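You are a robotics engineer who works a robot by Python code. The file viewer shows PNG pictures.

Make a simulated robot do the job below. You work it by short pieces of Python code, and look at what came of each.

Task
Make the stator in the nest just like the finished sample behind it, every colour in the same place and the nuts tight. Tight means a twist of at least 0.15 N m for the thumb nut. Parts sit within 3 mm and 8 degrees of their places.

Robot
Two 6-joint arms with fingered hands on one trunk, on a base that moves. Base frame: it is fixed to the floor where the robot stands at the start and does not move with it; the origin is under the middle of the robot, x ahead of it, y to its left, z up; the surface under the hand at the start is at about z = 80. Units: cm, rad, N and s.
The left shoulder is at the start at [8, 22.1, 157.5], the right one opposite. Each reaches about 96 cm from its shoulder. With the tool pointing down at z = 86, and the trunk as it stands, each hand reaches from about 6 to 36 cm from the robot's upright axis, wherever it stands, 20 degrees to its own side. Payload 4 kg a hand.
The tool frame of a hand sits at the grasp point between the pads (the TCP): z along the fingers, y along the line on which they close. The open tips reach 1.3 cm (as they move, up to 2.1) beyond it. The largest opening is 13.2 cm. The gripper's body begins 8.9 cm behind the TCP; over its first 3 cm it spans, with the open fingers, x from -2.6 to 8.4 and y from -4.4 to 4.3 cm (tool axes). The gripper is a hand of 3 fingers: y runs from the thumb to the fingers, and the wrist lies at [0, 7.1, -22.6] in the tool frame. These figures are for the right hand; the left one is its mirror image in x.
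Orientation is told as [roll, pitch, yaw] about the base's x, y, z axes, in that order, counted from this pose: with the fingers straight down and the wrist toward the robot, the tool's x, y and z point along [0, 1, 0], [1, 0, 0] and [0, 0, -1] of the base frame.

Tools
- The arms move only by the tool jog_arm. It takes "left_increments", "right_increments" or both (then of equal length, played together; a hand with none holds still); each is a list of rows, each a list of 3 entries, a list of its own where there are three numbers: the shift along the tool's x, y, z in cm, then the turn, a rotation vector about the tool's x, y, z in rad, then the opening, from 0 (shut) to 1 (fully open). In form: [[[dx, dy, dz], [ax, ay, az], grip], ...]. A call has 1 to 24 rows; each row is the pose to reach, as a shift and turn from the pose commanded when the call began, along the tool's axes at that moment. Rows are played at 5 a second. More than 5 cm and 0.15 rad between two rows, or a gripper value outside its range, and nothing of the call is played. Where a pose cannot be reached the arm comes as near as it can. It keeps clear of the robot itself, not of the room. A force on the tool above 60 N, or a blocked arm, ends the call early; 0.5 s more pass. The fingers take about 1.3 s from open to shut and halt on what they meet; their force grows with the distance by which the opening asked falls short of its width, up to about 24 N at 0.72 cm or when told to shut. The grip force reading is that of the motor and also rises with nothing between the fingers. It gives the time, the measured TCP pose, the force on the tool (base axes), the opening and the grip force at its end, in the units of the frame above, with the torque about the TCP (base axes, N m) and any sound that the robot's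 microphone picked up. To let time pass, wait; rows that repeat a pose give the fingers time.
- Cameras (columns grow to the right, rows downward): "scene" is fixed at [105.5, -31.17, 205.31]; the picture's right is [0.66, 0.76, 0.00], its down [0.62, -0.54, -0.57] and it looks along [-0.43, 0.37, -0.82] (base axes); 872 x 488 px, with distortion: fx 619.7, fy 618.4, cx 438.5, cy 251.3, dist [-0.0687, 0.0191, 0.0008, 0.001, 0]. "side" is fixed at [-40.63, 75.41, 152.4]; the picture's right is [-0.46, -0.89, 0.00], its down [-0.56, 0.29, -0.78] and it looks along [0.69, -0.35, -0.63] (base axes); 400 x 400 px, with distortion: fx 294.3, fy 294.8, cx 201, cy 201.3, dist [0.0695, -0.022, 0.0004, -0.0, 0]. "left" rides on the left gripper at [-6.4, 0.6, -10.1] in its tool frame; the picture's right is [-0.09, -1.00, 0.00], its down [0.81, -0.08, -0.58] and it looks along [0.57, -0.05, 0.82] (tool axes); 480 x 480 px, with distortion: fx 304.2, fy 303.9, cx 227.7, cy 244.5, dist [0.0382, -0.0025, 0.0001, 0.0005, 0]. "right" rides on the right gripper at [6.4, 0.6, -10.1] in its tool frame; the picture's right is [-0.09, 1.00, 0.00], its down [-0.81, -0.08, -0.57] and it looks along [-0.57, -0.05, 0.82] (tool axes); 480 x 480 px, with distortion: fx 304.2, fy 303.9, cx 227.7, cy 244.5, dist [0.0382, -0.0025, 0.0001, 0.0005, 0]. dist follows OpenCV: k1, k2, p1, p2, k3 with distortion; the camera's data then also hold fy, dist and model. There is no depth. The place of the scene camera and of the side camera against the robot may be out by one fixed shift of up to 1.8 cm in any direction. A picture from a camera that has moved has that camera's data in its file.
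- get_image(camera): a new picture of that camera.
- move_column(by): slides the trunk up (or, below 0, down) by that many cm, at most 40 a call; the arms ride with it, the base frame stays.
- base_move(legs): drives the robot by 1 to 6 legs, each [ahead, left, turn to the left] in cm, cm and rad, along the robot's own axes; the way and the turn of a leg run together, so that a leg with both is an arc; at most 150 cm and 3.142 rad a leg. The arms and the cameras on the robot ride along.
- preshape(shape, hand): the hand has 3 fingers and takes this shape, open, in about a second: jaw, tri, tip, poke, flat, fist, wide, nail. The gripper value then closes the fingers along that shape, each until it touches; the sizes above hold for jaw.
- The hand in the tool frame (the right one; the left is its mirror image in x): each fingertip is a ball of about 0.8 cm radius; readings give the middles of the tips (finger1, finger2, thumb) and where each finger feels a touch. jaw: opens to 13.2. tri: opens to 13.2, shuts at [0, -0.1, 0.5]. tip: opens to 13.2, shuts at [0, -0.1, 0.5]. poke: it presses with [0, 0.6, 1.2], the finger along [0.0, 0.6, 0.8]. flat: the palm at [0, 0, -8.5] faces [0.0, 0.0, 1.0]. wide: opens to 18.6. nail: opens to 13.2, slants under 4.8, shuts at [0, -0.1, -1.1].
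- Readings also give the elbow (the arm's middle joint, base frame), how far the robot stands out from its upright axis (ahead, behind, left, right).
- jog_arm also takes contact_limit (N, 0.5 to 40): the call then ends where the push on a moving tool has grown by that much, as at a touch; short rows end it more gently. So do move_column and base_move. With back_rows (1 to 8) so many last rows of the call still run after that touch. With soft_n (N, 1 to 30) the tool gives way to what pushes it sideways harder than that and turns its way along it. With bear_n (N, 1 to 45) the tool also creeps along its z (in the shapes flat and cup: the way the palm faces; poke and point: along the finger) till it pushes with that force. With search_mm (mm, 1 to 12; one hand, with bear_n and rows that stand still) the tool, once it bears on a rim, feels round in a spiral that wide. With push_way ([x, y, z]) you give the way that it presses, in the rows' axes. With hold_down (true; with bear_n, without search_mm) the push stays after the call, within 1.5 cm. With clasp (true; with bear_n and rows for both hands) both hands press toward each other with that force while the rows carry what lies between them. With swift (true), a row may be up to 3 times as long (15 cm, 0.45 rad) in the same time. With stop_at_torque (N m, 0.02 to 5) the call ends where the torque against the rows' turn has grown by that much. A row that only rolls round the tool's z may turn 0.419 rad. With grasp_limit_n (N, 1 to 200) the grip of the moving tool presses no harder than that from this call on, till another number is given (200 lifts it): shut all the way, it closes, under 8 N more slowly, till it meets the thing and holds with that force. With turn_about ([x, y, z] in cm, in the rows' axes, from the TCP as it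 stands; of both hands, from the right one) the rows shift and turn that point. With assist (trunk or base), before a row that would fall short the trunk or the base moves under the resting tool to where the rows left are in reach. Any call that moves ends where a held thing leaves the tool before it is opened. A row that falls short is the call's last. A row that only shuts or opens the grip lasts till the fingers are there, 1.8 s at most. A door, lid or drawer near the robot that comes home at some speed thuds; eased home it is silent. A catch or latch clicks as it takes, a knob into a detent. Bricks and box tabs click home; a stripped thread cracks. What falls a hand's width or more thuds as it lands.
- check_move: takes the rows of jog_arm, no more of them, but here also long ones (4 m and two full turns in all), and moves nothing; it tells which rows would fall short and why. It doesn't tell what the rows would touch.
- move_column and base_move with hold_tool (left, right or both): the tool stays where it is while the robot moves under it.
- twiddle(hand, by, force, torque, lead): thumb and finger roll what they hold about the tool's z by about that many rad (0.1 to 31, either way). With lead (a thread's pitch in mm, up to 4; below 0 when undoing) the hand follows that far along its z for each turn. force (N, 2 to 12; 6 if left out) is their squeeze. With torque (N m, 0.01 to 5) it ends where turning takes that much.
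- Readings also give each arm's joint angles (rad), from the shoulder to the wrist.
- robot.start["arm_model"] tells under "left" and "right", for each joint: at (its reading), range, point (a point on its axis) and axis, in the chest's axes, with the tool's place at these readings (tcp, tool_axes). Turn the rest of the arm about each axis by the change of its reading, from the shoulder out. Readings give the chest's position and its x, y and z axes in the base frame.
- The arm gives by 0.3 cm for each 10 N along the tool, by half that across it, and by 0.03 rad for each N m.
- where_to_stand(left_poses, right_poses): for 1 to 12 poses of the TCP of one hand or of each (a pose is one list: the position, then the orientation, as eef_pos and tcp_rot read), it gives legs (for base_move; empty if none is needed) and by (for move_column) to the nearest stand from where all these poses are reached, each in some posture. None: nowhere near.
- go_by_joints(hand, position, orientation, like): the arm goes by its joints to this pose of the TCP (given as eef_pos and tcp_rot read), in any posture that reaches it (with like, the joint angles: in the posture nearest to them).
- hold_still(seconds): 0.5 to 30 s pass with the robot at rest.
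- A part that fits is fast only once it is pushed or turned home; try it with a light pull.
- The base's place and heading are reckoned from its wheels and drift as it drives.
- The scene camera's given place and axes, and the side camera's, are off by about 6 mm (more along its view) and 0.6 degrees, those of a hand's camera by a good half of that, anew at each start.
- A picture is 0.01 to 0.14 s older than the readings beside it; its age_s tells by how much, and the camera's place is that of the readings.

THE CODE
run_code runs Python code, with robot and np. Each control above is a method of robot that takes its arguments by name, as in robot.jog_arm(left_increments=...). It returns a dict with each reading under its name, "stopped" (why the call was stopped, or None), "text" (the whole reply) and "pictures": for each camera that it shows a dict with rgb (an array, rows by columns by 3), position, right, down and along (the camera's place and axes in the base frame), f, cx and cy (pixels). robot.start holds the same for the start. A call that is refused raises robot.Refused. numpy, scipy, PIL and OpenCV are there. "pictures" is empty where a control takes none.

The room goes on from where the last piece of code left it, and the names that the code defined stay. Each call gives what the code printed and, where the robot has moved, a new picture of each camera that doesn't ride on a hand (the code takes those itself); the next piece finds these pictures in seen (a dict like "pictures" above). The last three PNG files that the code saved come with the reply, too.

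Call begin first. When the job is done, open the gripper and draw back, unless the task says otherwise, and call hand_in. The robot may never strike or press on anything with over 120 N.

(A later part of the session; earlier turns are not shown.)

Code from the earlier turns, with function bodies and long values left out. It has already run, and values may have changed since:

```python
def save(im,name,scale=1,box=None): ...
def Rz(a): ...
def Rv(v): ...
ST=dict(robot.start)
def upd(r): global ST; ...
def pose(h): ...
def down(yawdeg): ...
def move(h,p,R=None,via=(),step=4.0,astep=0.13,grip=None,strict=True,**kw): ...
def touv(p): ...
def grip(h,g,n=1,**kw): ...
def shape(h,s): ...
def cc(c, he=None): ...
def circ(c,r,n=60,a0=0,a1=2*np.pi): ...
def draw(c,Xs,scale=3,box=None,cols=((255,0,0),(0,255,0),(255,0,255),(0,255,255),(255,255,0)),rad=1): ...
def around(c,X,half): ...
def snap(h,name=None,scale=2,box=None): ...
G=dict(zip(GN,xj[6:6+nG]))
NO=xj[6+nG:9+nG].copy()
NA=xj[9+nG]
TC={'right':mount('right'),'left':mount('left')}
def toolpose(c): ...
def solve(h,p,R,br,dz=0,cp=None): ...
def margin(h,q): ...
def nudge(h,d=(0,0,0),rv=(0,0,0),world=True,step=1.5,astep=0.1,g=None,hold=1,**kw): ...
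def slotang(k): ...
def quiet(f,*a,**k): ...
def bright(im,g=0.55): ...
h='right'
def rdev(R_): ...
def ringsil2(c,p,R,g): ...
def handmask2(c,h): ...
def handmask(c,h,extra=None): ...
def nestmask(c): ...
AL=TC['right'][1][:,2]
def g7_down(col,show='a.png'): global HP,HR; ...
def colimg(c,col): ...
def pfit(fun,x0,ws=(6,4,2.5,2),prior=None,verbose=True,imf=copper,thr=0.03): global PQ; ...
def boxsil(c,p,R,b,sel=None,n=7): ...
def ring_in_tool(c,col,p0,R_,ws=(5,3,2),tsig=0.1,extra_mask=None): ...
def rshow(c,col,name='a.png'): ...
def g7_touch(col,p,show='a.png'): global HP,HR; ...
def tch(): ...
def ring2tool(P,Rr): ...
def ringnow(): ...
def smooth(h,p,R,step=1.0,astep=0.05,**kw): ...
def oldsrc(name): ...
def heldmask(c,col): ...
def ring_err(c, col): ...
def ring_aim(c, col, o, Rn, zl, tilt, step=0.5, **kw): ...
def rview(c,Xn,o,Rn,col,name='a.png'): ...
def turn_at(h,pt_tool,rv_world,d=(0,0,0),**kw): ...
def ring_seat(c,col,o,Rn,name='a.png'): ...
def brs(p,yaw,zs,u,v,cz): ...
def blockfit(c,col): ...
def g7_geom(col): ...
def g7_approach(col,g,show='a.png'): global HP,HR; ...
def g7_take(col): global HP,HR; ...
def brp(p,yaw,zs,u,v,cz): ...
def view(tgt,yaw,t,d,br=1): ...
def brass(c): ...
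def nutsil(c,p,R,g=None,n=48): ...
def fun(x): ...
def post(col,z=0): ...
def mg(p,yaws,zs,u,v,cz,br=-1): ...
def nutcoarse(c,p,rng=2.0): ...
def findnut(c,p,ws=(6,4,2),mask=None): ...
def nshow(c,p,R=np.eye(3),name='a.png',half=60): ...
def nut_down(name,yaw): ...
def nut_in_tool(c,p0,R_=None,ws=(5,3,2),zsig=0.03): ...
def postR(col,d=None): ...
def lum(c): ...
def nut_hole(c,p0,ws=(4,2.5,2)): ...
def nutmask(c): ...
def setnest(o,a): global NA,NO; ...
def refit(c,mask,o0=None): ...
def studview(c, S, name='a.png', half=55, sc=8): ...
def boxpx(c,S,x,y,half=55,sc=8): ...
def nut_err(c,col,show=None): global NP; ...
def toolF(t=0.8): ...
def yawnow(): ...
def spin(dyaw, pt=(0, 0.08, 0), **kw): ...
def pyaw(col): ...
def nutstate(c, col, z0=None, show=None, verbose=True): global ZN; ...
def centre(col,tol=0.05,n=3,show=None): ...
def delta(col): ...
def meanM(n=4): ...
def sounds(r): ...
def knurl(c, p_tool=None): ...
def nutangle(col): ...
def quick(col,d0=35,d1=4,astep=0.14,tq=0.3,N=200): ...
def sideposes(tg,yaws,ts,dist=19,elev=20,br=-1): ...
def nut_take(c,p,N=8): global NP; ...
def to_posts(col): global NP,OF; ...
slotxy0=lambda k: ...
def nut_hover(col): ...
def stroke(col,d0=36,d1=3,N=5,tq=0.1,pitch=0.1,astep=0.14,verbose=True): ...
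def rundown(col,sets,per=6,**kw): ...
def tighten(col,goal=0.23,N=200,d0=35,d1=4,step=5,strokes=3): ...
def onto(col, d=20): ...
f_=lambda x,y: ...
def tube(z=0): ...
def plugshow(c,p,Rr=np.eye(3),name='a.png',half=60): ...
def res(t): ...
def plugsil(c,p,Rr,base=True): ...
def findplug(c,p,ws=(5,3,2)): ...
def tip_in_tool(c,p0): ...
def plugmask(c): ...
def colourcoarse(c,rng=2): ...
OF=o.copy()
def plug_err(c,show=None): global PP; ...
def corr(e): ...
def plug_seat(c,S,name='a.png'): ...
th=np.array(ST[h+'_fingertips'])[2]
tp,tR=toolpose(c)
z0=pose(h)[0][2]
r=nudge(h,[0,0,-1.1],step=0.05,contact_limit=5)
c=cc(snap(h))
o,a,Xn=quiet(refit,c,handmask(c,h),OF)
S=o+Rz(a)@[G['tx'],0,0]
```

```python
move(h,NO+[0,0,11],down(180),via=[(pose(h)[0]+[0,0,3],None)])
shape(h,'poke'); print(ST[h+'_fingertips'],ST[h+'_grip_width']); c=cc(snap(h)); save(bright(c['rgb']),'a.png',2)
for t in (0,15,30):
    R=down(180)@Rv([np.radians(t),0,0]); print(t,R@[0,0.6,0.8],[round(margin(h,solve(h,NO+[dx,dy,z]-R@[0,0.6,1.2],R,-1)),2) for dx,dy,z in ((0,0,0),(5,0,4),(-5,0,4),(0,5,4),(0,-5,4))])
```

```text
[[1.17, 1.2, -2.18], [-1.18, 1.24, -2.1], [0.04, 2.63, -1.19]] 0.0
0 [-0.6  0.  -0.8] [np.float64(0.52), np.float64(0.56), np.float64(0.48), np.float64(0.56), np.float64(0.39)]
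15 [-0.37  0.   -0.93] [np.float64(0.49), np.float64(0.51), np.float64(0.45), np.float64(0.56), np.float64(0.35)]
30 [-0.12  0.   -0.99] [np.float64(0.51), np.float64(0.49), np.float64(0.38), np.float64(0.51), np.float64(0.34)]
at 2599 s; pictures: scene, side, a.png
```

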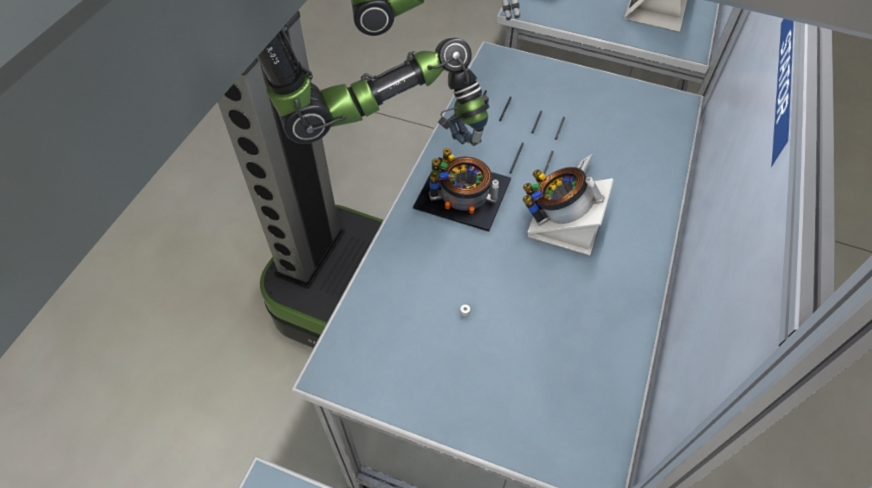

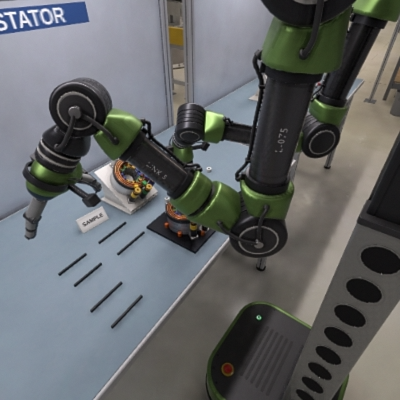

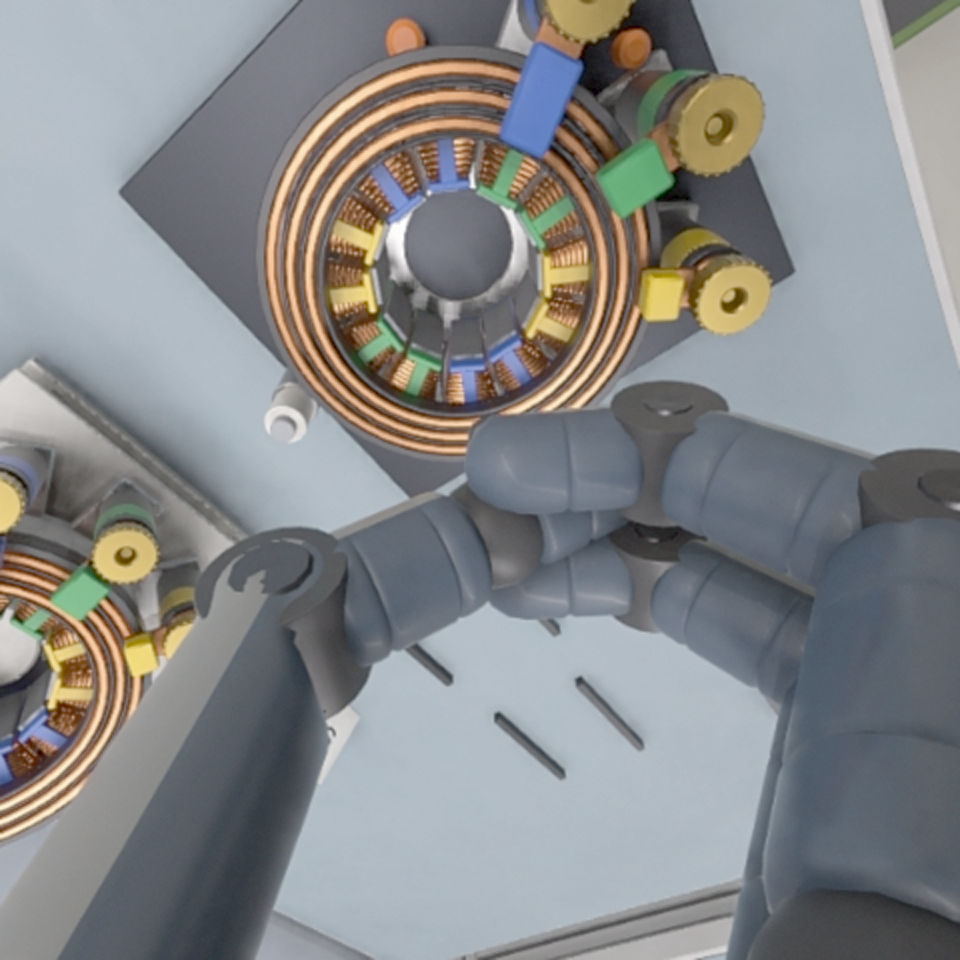

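```python
upd(robot.hold_still(seconds=1.5)); print(ST[h+'_fingertips'],ST[h+'_grip_width'],ST[h+'_shape'],tch())
for g in (1.0,0.0):
    grip(h,g,3,grasp_limit_n=200); print(g,ST[h+'_fingertips'],ST[h+'_grip_width'],ST[h+'_grip_force'],tch())
c=cc(snap(h)); save(bright(c['rgb']),'a.png',2)
```

```text
[[1.16, 1.19, -2.22], [-1.19, 1.21, -2.1], [0.08, 2.49, -1.29]] 0.0 poke []
1.0 [[1.16, 1.19, -2.22], [-1.19, 1.21, -2.1], [0.08, 2.49, -1.29]] 0.0 0.0 []
0.0 [[1.16, 1.19, -2.22], [-1.19, 1.21, -2.1], [0.08, 2.49, -1.29]] 0.0 0.0 []
at 2602 s; pictures: scene, side, a.png
```

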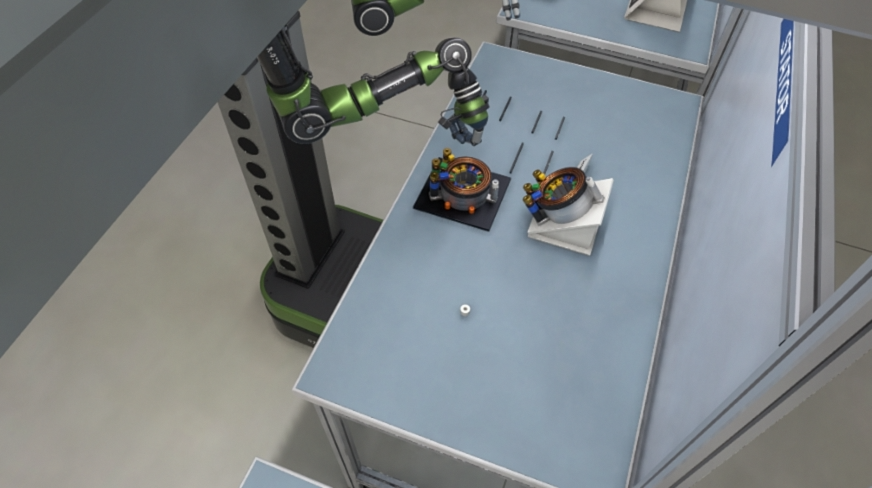

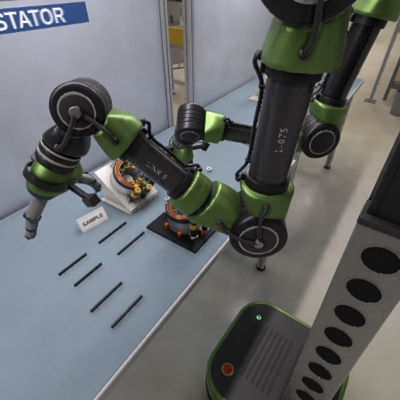

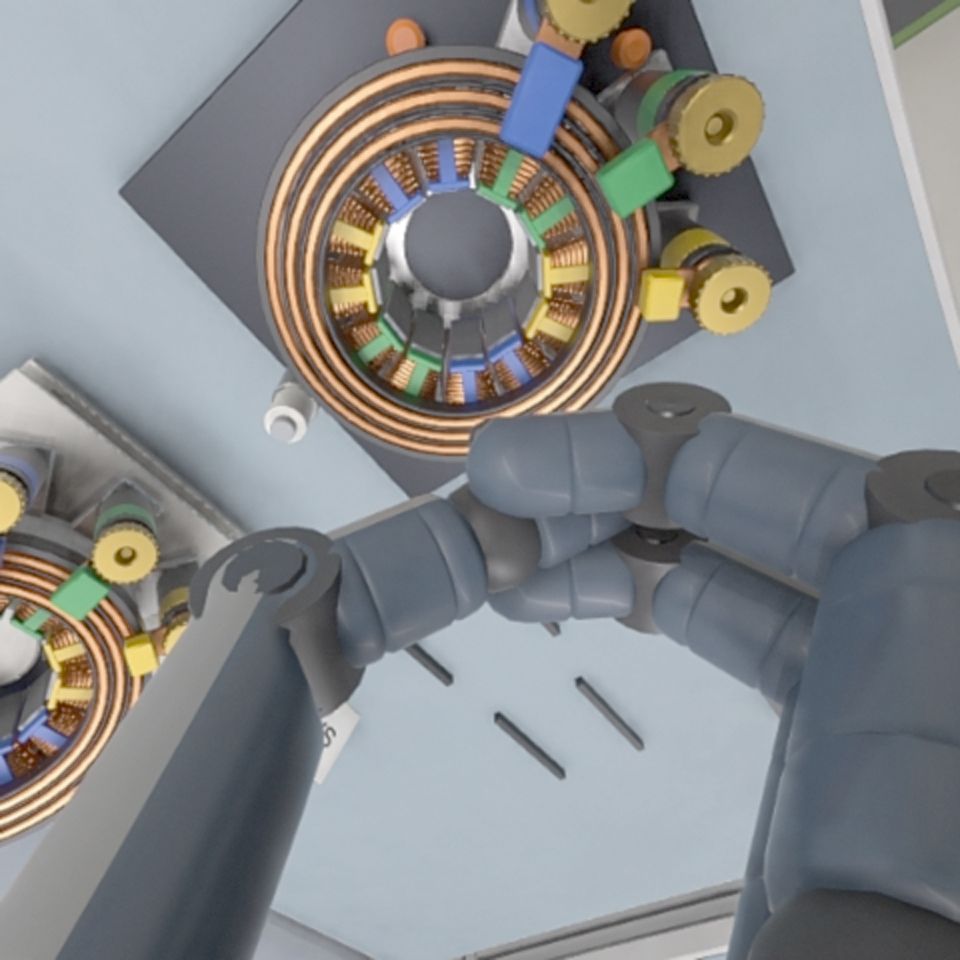

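```python
r=robot.hold_still(seconds=0.5)
print(r['text'])
print(NO, NA, AL)
```

```text
smooth (h, p, R, step=1.0, astep=0.05, **kw)
t: 2602.5
left_eef_pos: [11.56, 79.51, 113.98]
left_tcp_rot: [0.453, -0.178, -1.056]
left_wrist_force: [0.1, -0.4, -0.6]
left_mean force: [-0.07, -0.19, -0.44]
left_moment: [0.0, -0.02, 0.0]
left_grip_width: 13.15
left_grip_force: 0.0
left_shape: tip
left_fingertips: [[-1.22, 7.4, 0.67], [1.22, 7.33, 0.66], [0.03, -7.53, 0.46]]
left_joint angles: [0.557, -0.082, 0.0, 2.414, -0.269, -1.719, -2.037]
left_elbow: [-9.18, 47.81, 114.4]
right_eef_pos: [31.14, 46.82, 97.7]
right_tcp_rot: [0.002, 0.001, -3.137]
right_wrist_force: [-0.3, 0.8, 0.2]
right_mean force: [0.07, -0.25, -0.42]
right_moment: [0.01, -0.04, -0.01]
right_grip_width: 0.0
right_grip_force: 0.1
right_shape: poke
right_fingertips: [[1.16, 1.19, -2.22], [-1.19, 1.21, -2.1], [0.08, 2.49, -1.29]]
right_joint angles: [-0.766, 0.059, 0.0, 1.785, -0.661, -1.59, -1.979]
right_elbow: [13.68, 14.23, 115.01]
trunk travel left (down, up): [-77.3, 6.7]
robot x, y, heading: [-5.79, 23.9, 0.506]
stands out: [48.0, 29.0, 48.9, 32.1]
chest position: [-5.47, 24.09, 152.03]
chest axes: [[0.8762, 0.482, -0.0015], [-0.482, 0.8762, -0.0009], [0.0009, 0.0014, 1.0]]
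[30.96 46.81 86.76] 0.5353232883880679 [-0.57 -0.05  0.82]
at 2603 s; pictures: scene, side
```

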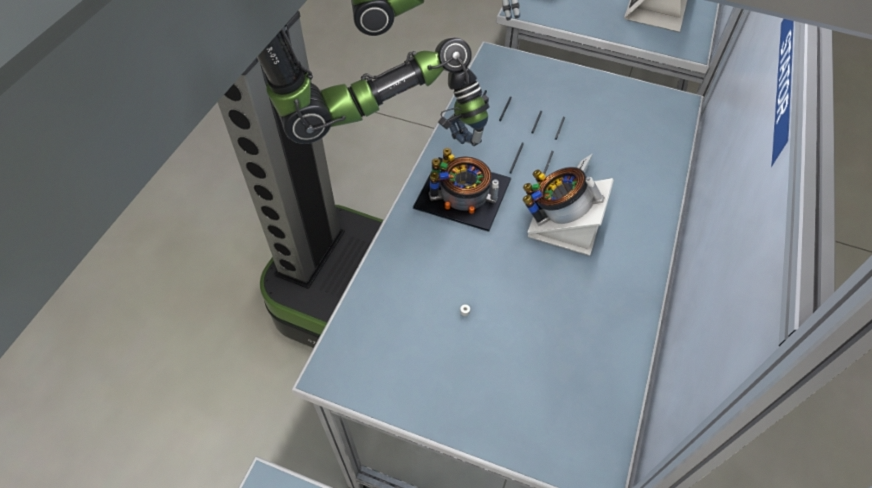

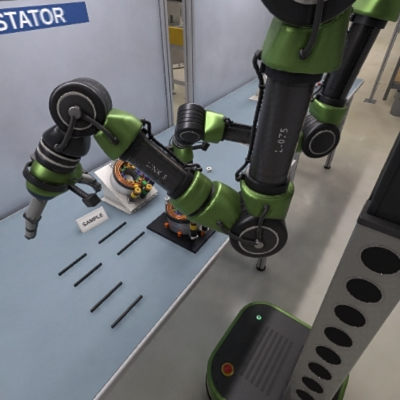

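```python
r=robot.preshape(shape='jaw',hand='right'); upd(r)
print({k:r[k] for k in r if k.startswith('right_') and ('finger' in k or 'grip' in k or 'shape' in k)})
r=robot.preshape(shape='poke',hand='right'); upd(r)
print({k:r[k] for k in r if k.startswith('right_') and ('finger' in k or 'grip' in k or 'shape' in k)})
c=snap('right','a.png')
```

```text
{'right_grip_width': 13.06, 'right_grip_force': 0.2, 'right_shape': 'jaw', 'right_fingertips': [[1.18, 7.08, 0.55], [-1.24, 6.77, 0.66], [-0.02, -7.04, 0.58]]}
{'right_grip_width': 0.0, 'right_grip_force': 0.1, 'right_shape': 'poke', 'right_fingertips': [[1.19, 1.17, -2.13], [-1.28, 1.23, -2.14], [-0.01, 2.43, -1.18]]}
at 2605 s; pictures: scene, side, a.png
```

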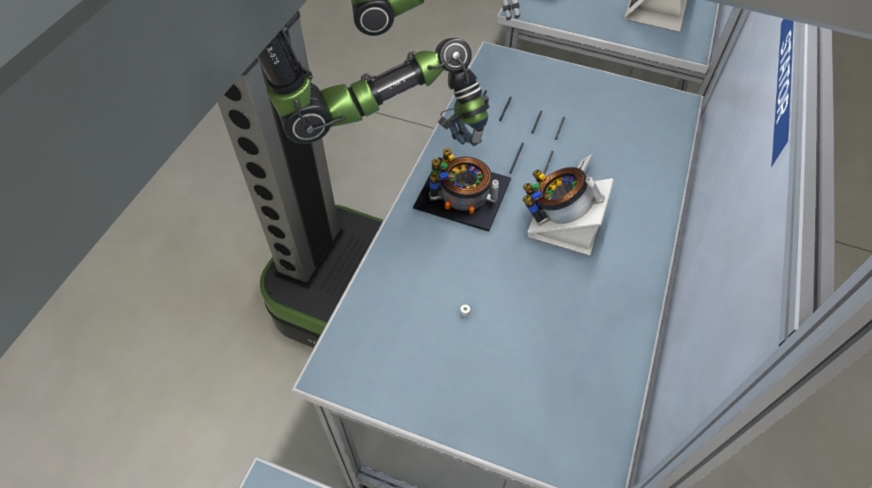

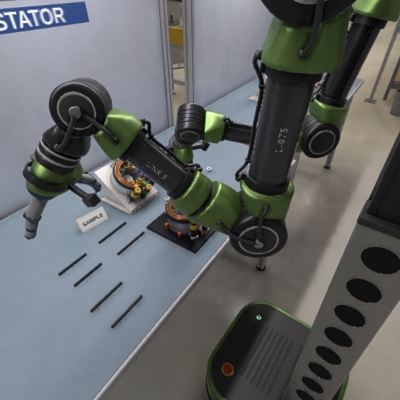

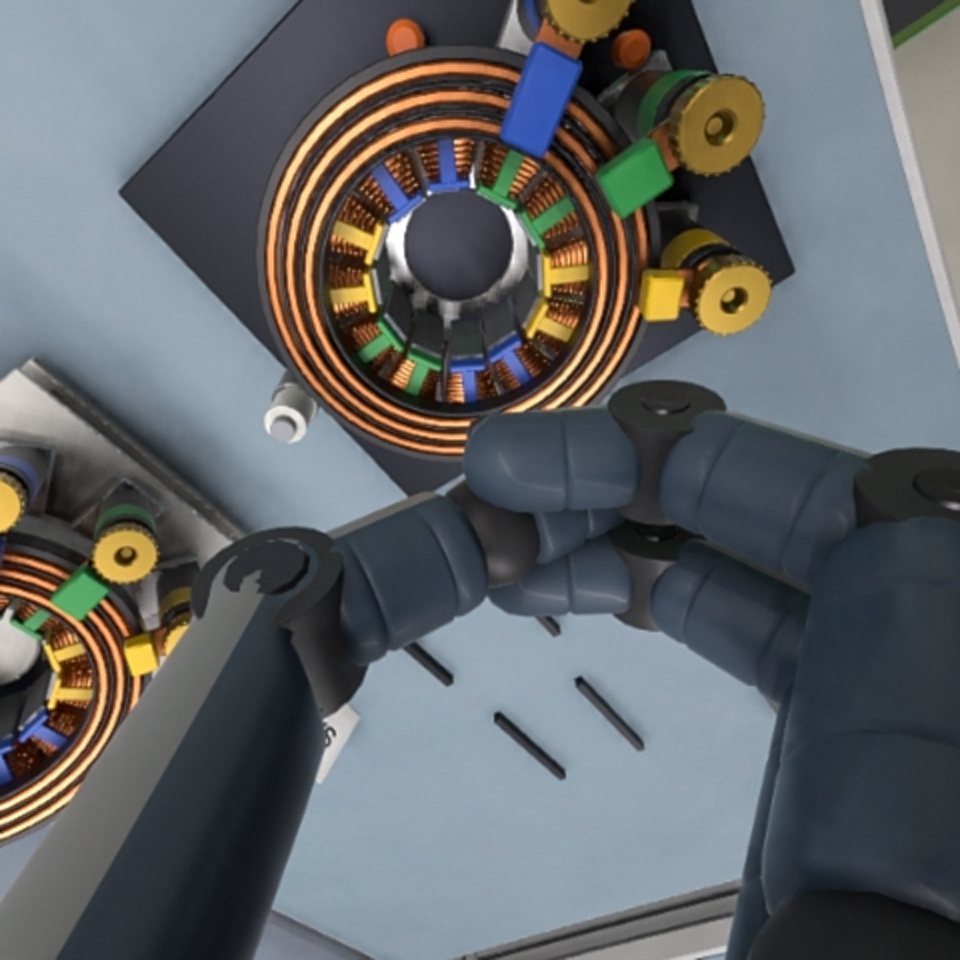

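```python
r=shape('right','jaw'); r=grip('right',1.0,3)
print(ST['right_fingertips'])
c1=snap('right')
r=grip('right',0.6,3); print(ST['right_fingertips'])
c2=snap('right')
r=grip('right',0.3,3); print(ST['right_fingertips'])
c3=snap('right')
r=grip('right',1.0,3)
save(np.hstack([c1['rgb'],c2['rgb'],c3['rgb']]),'a.png',1)
```

```text
[[1.25, 7.44, 0.45], [-1.22, 7.35, 0.62], [-0.04, -7.57, 0.37]]
[[1.21, 4.72, 0.45], [-1.24, 4.78, 0.46], [0.05, -4.83, 0.43]]
[[1.1, 2.77, 0.45], [-1.23, 2.72, 0.49], [0.0, -2.82, 0.42]]
at 2612 s; pictures: scene, side, a.png
```

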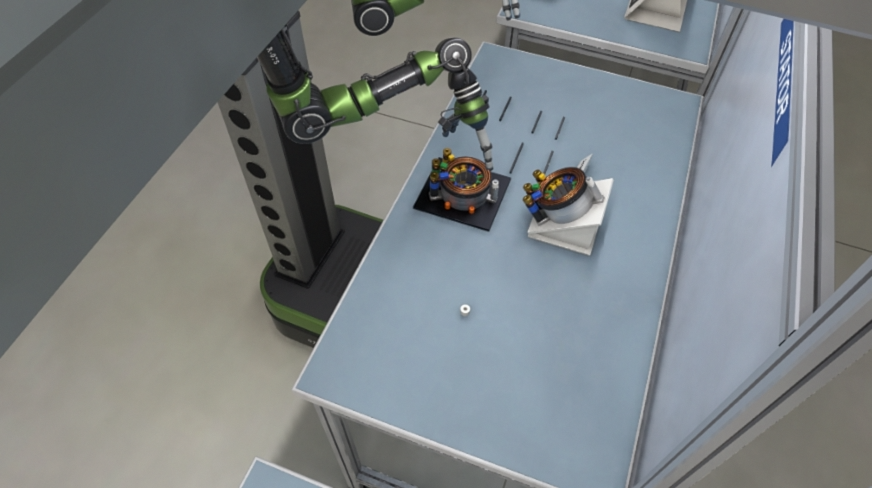

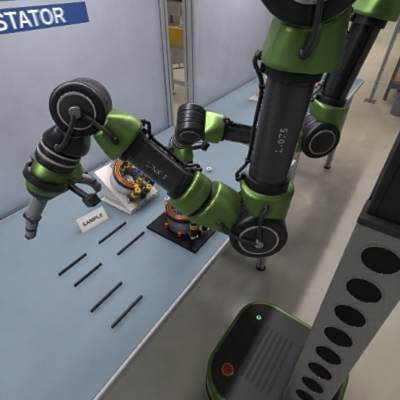

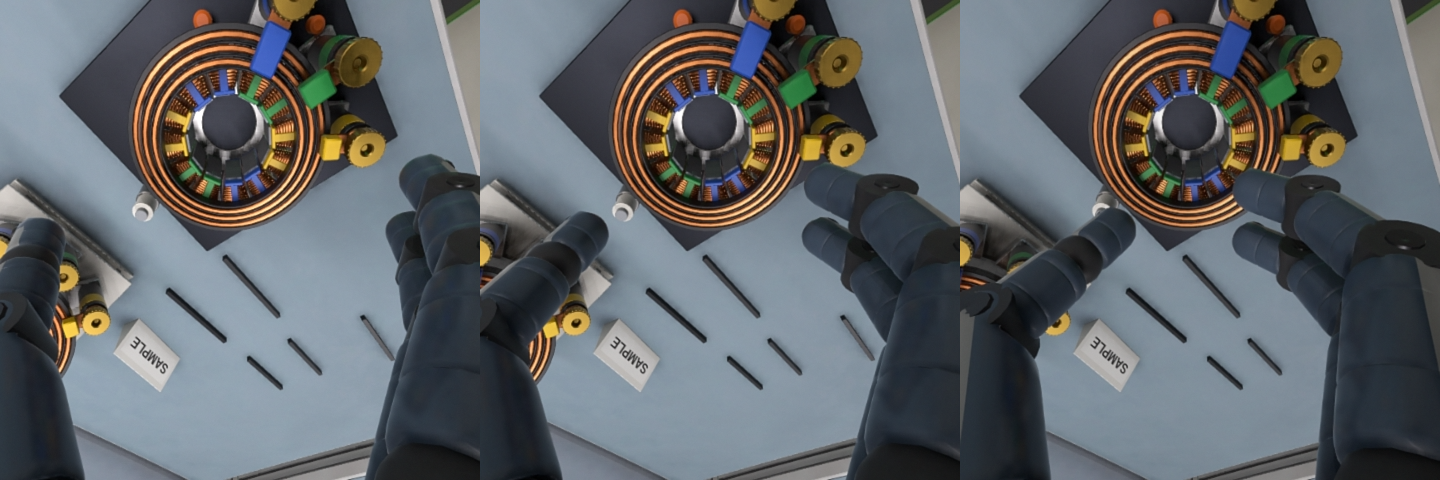

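```python
TH=np.array([0,-7.55,0.4])
def thumbpose(pt,yaw=180,tilt=23):
    R=down(yaw)@Rv([-np.radians(tilt),0,0]); return pt-R@(TH-0.22*AL),R
for yaw in (150,165,180,195,210):
    ms=[]
    for d in ([0,0,8],[6,0,1],[-6,0,1],[0,6,1],[0,-6,1]):
        p,R=thumbpose(NO+np.array(d),yaw); q=solve(h,p,R,-1); ms.append(None if q is None else round(margin(h,q),2))
    print(yaw,ms)
p,R=thumbpose(NO+[0,0,8]); print(p,R@[0,7.4,0.5]+p-NO, R@TC[h][0]+p-NO)
```

```text
150 [np.float64(0.12), np.float64(0.37), np.float64(0.26), np.float64(0.36), np.float64(0.3)]
165 [np.float64(0.19), np.float64(0.43), np.float64(0.33), np.float64(0.42), np.float64(0.37)]
180 [np.float64(0.26), np.float64(0.5), np.float64(0.4), np.float64(0.48), np.float64(0.39)]
195 [np.float64(0.32), np.float64(0.56), np.float64(0.46), np.float64(0.54), np.float64(0.36)]
210 [np.float64(0.37), np.float64(0.39), np.float64(0.43), np.float64(0.58), np.float64(0.34)]
[24.11 46.94 97.91] [-13.86   0.13  13.58] [-3.47 -6.35 20.97]
at 2612 s; pictures: none, as the robot has not moved
```

```python
p,R=thumbpose(NO+[0,0,6.5],190)
p0,R0_=pose(h)
move(h,p,R,via=[(p+[0,0,2],R)],step=2.5,astep=0.08)
robot.hold_still(seconds=0.6); upd(robot.hold_still(seconds=0.5))
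c=snap(h)
o,a,Xn=refit(c,handmask(c,h))
pp,RR=pose(h); tb=pp+RR@(np.array(ST['right_fingertips'][2])-0.22*AL)
print('thumb rel nest',tb-o)
save(draw(c,[Xn,np.array([tb])],2),'a.png',1)
```

```text
fit n=196 inl=0.82 med=0.33
fit n=195 inl=0.82 med=0.33
moved [ 0.04  0.12 -0.27] 0.15009720240775082
thumb rel nest [-0.29 -0.21  6.91]
at 2615 s; pictures: scene, side, a.png
```

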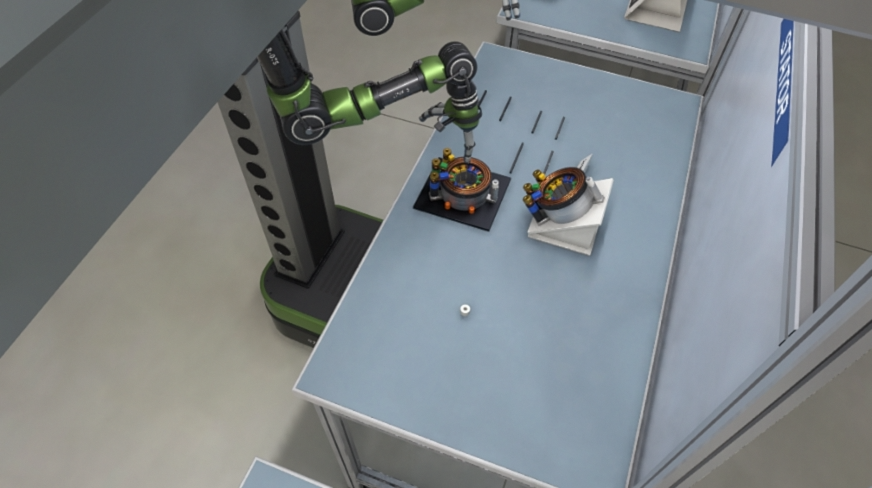

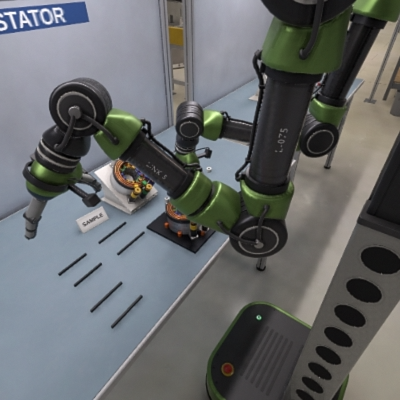

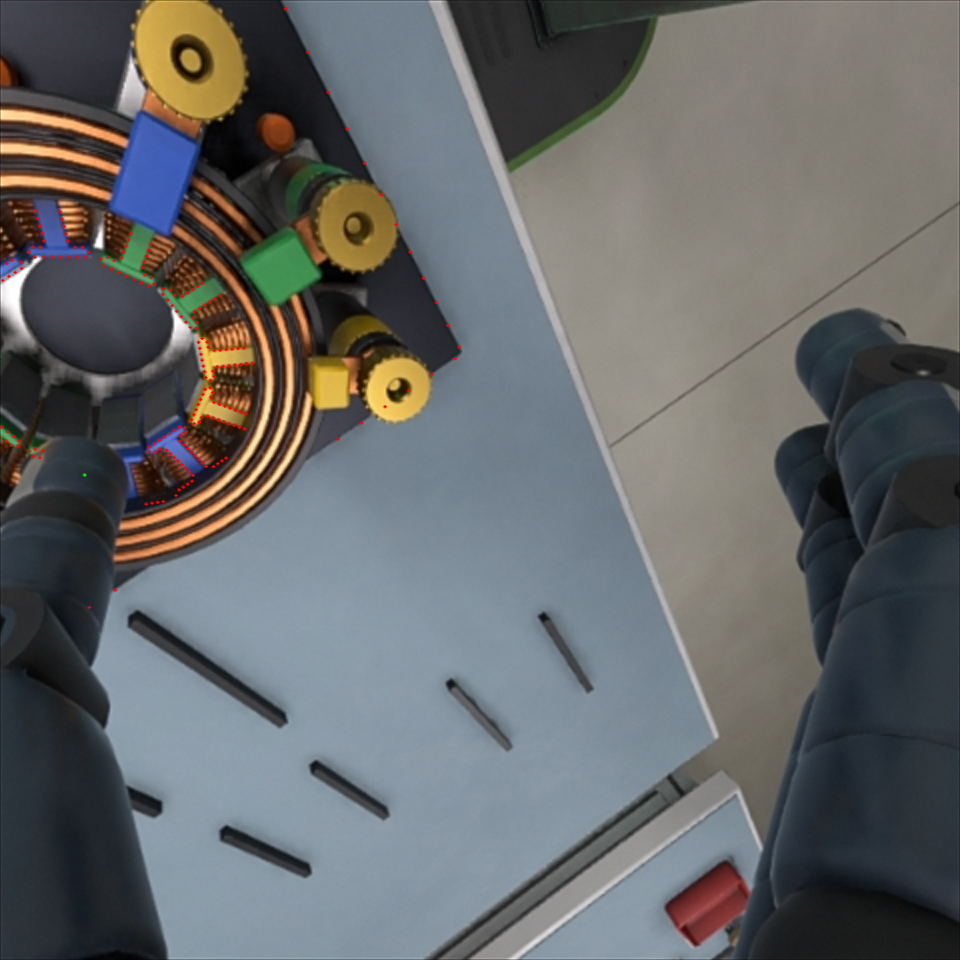

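```python
ON=np.array([o[0],o[1],(o[2]+NO[2])/2]); AN=a
def thumbnow():
    pp,RR=pose(h); return pp+RR@(np.array(ST['right_fingertips'][2])-0.22*AL)
def ballto(pt,step=2.0):
    pp,RR=pose(h); tb=pp+RR@(TH-0.22*AL); return nudge(h,pt-tb,step=step,hold=2)
def pressat(rad,ang,ztop,F,ztravel,depth=1.1,pic=None):
    pt=ON+Rz(AN+np.radians(ang))@[rad,0,0]
    ballto(pt+[0,0,ztravel]); 
    r=nudge(h,pt+[0,0,ztop+0.8+0.45]-(pose(h)[0]+pose(h)[1]@(TH-0.22*AL)),step=0.5,contact_limit=4,hold=1)
    if r['stopped']: print('early touch at',thumbnow()-ON); 
    r=nudge(h,[0,0,-depth],step=depth/22,contact_limit=F,hold=1)
    f=np.array(r[h+'_wrist_force']); tb=Rz(-AN)@(thumbnow()-ON)
    print('ang',ang,'r %.2f a %.1f ball bottom z %.2f'%(np.hypot(*tb[:2]),np.degrees(np.arctan2(tb[1],tb[0]))%360,tb[2]-0.8),'F',f,sounds(r),tch(),ST['right_fingertips'][2])
    cp=snap(h,pic) if pic else None
    r=nudge(h,[0,0,ztravel-tb[2]],step=1.0); 
    if sounds(r): print('on lift',sounds(r))
    return cp
cp=pressat(5.8,90,1.17,15,4.8,pic='a.png')
```

```text
STOP: stopped in row 22 (right hand): the force on the tool changed by as much as was asked; the commanded pose now lies on the row's line, as far along as the tool got
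ang 90 r 5.50 a 83.0 ball bottom z 1.55 F [0.3 0.8 2.6] [] ['right_touch: [-, -, [0.21, -8.59, 0.86]]'] [0.05, -7.79, 0.22]
at 2624 s; pictures: scene, side, a.png
```

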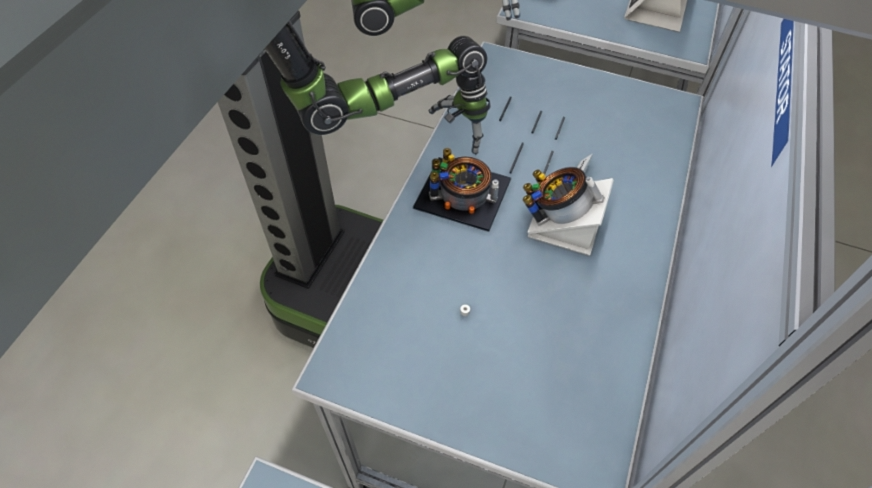

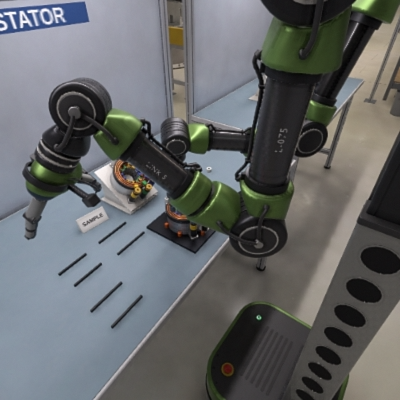

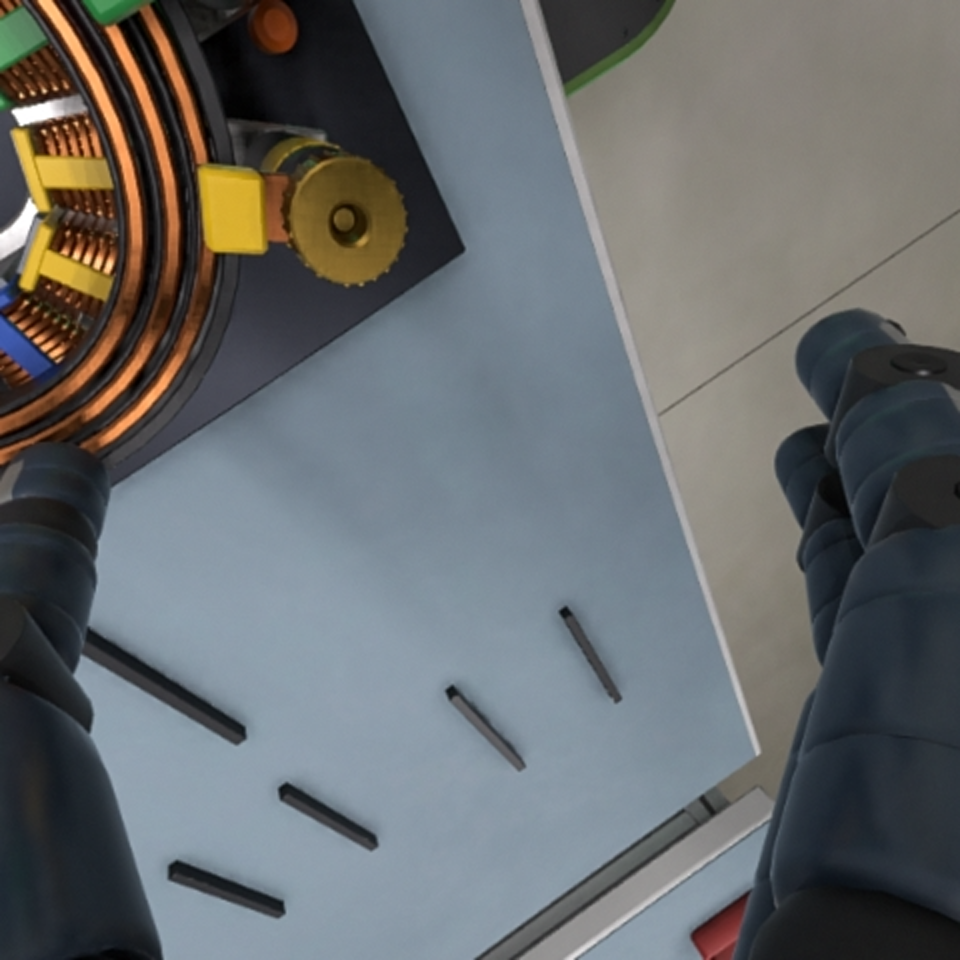

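```python
def polar():
    tb=Rz(-AN)@(thumbnow()-ON); return 'r %.2f a %.1f zb %.2f'%(np.hypot(*tb[:2]),np.degrees(np.arctan2(tb[1],tb[0]))%360,tb[2]-0.8)
def pressat(rad,ang,ztop,F,ztravel,depth=1.1,pic=None,gap=0.45):
    pt=ON+Rz(AN+np.radians(ang))@[rad,0,0]
    nudge(h,pt+[0,0,ztravel]-thumbnow(),step=2.0,hold=2)
    r=nudge(h,pt+[0,0,ztop+0.8+gap]-thumbnow(),step=0.5,contact_limit=4,hold=2)
    if r['stopped']: print('early touch at',polar())
    pre=polar()
    r=nudge(h,[0,0,-depth],step=depth/22,contact_limit=F,hold=1)
    f=np.array(r[h+'_wrist_force'])
    print('ang',ang,'| pre',pre,'| end',polar(),'F',f,sounds(r),tch(),ST['right_fingertips'][2])
    cp=snap(h,pic) if pic else None
    r=nudge(h,[0,0,ON[2]+ztravel-thumbnow()[2]],step=1.0)
    if sounds(r): print('on lift',sounds(r))
    return cp
print(polar())
cp=pressat(5.5,-20,1.35,15,4.8,pic='a.png')
cp=pressat(5.6,255,1.35,15,4.8,pic='b.png')
```

```text
r 5.77 a 89.5 zb 3.49
ang -20 | pre r 5.53 a 342.0 zb 1.83 | end r 5.62 a 340.1 zb 1.17 F [-1.9 -1.4  7.5] [] ['right_touch: [-, -, [-0.21, -8.06, 0.94]]'] [0.08, -7.48, 0.52]
STOP: stopped in row 23 (right hand): the force on the tool changed by as much as was asked; the commanded pose now lies on the row's line, as far along as the tool got
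ang 255 | pre r 5.51 a 254.1 zb 1.84 | end r 5.83 a 261.2 zb 1.30 F [0.1 0.3 0.5] [] ['right_touch: [-, -, [0.03, -8.16, 1.05]]'] [0.08, -7.79, 0.32]
at 2643 s; pictures: scene, side, a.png, b.png
```

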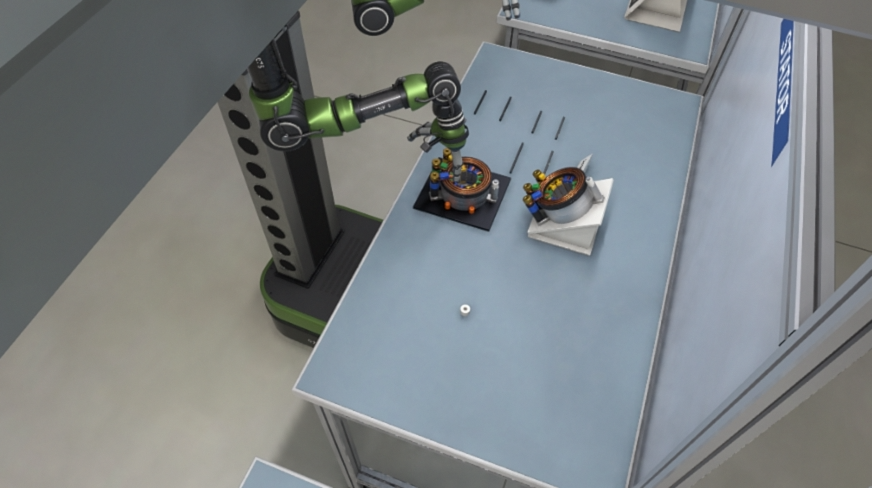

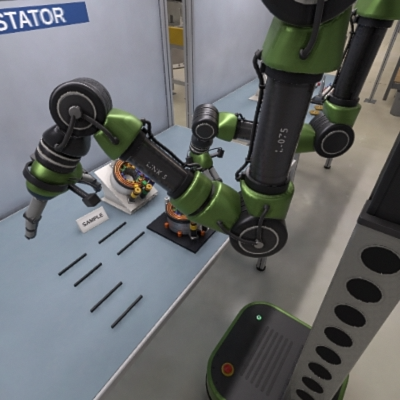

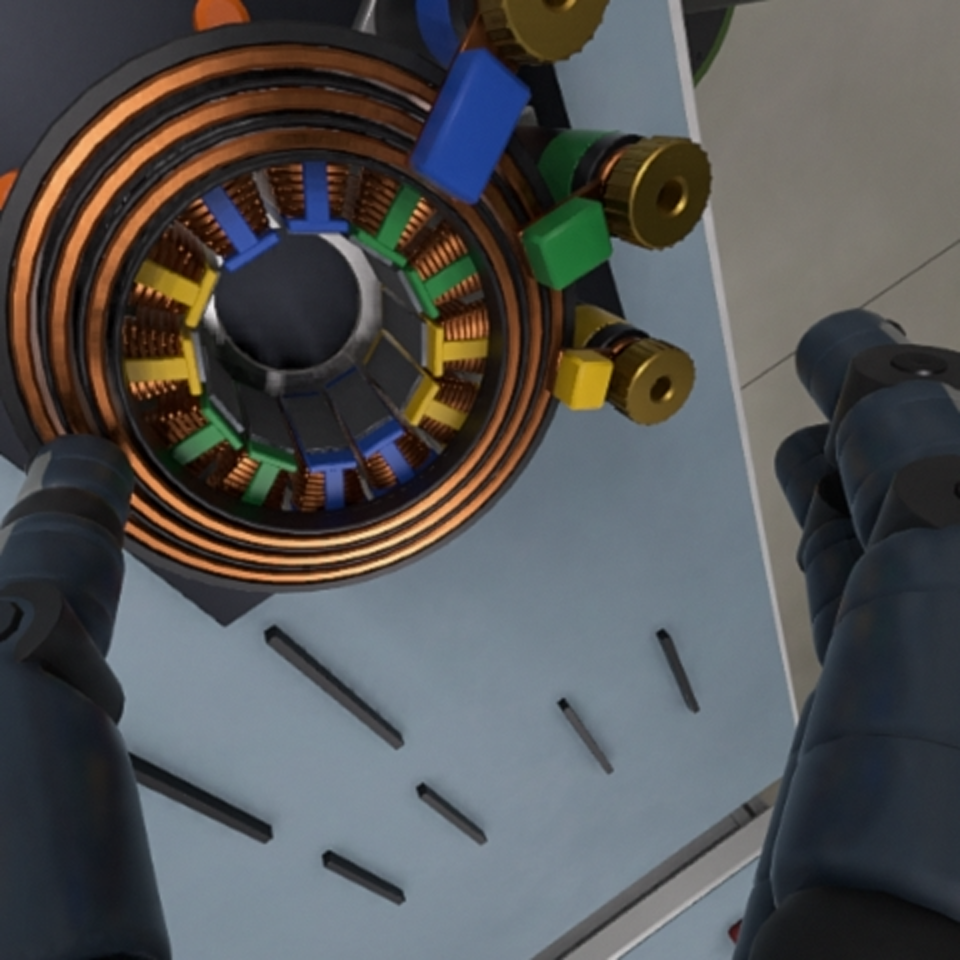

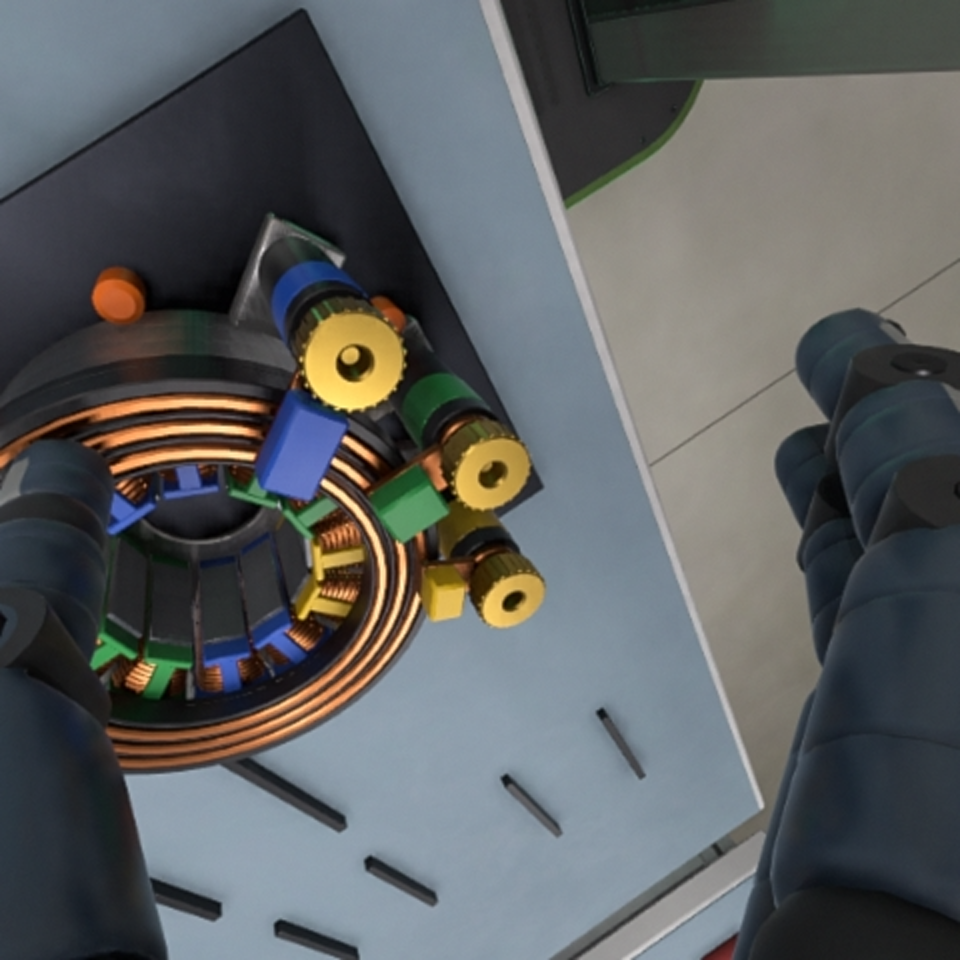

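```python
nudge(h,ON+[0,0,4.8]-thumbnow(),step=2.0,hold=2)
r=nudge(h,ON+[0,0,2.0]-thumbnow(),step=0.6,contact_limit=3,hold=2); print(polar())
for k,pic in zip((0,1,2),('a.png',None,'b.png')):
    pressat(3.2,np.degrees(slotang(k)),0.1,7,2.0,depth=1.2,pic=pic,gap=0.5)
```

```text
r 0.02 a 222.0 zb 1.32
STOP: stopped in row 17 (right hand): the force on the tool changed by as much as was asked; the commanded pose now lies on the row's line, as far along as the tool got
ang 180.0 | pre r 3.41 a 180.9 zb 0.40 | end r 3.26 a 181.9 zb 0.06 F [1.3 0.  3.4] [] ['right_touch: [-, -, [0.14, -7.95, 1.07]]'] [-0.03, -7.53, 0.55]
STOP: stopped in row 21 (right hand): the force on the tool changed by as much as was asked; the commanded pose now lies on the row's line, as far along as the tool got
ang 150.0 | pre r 2.97 a 153.4 zb 0.47 | end r 2.90 a 151.1 zb -0.06 F [-1.2  0.   3. ] [] ['right_touch: [-, -, [-0.04, -7.75, 1.07]]'] [0.0, -7.49, 0.43]
STOP: stopped in row 18 (right hand): the force on the tool changed by as much as was asked; the commanded pose now lies on the row's line, as far along as the tool got
ang 119.99999999999999 | pre r 3.03 a 118.4 zb 0.71 | end r 3.20 a 117.1 zb 0.19 F [-0.9 -0.1  3.7] [] ['right_touch: [-, -, [-0.13, -8.33, 1.0]]'] [0.05, -7.41, 0.41]
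at 2667 s; pictures: scene, side, a.png, b.png
```

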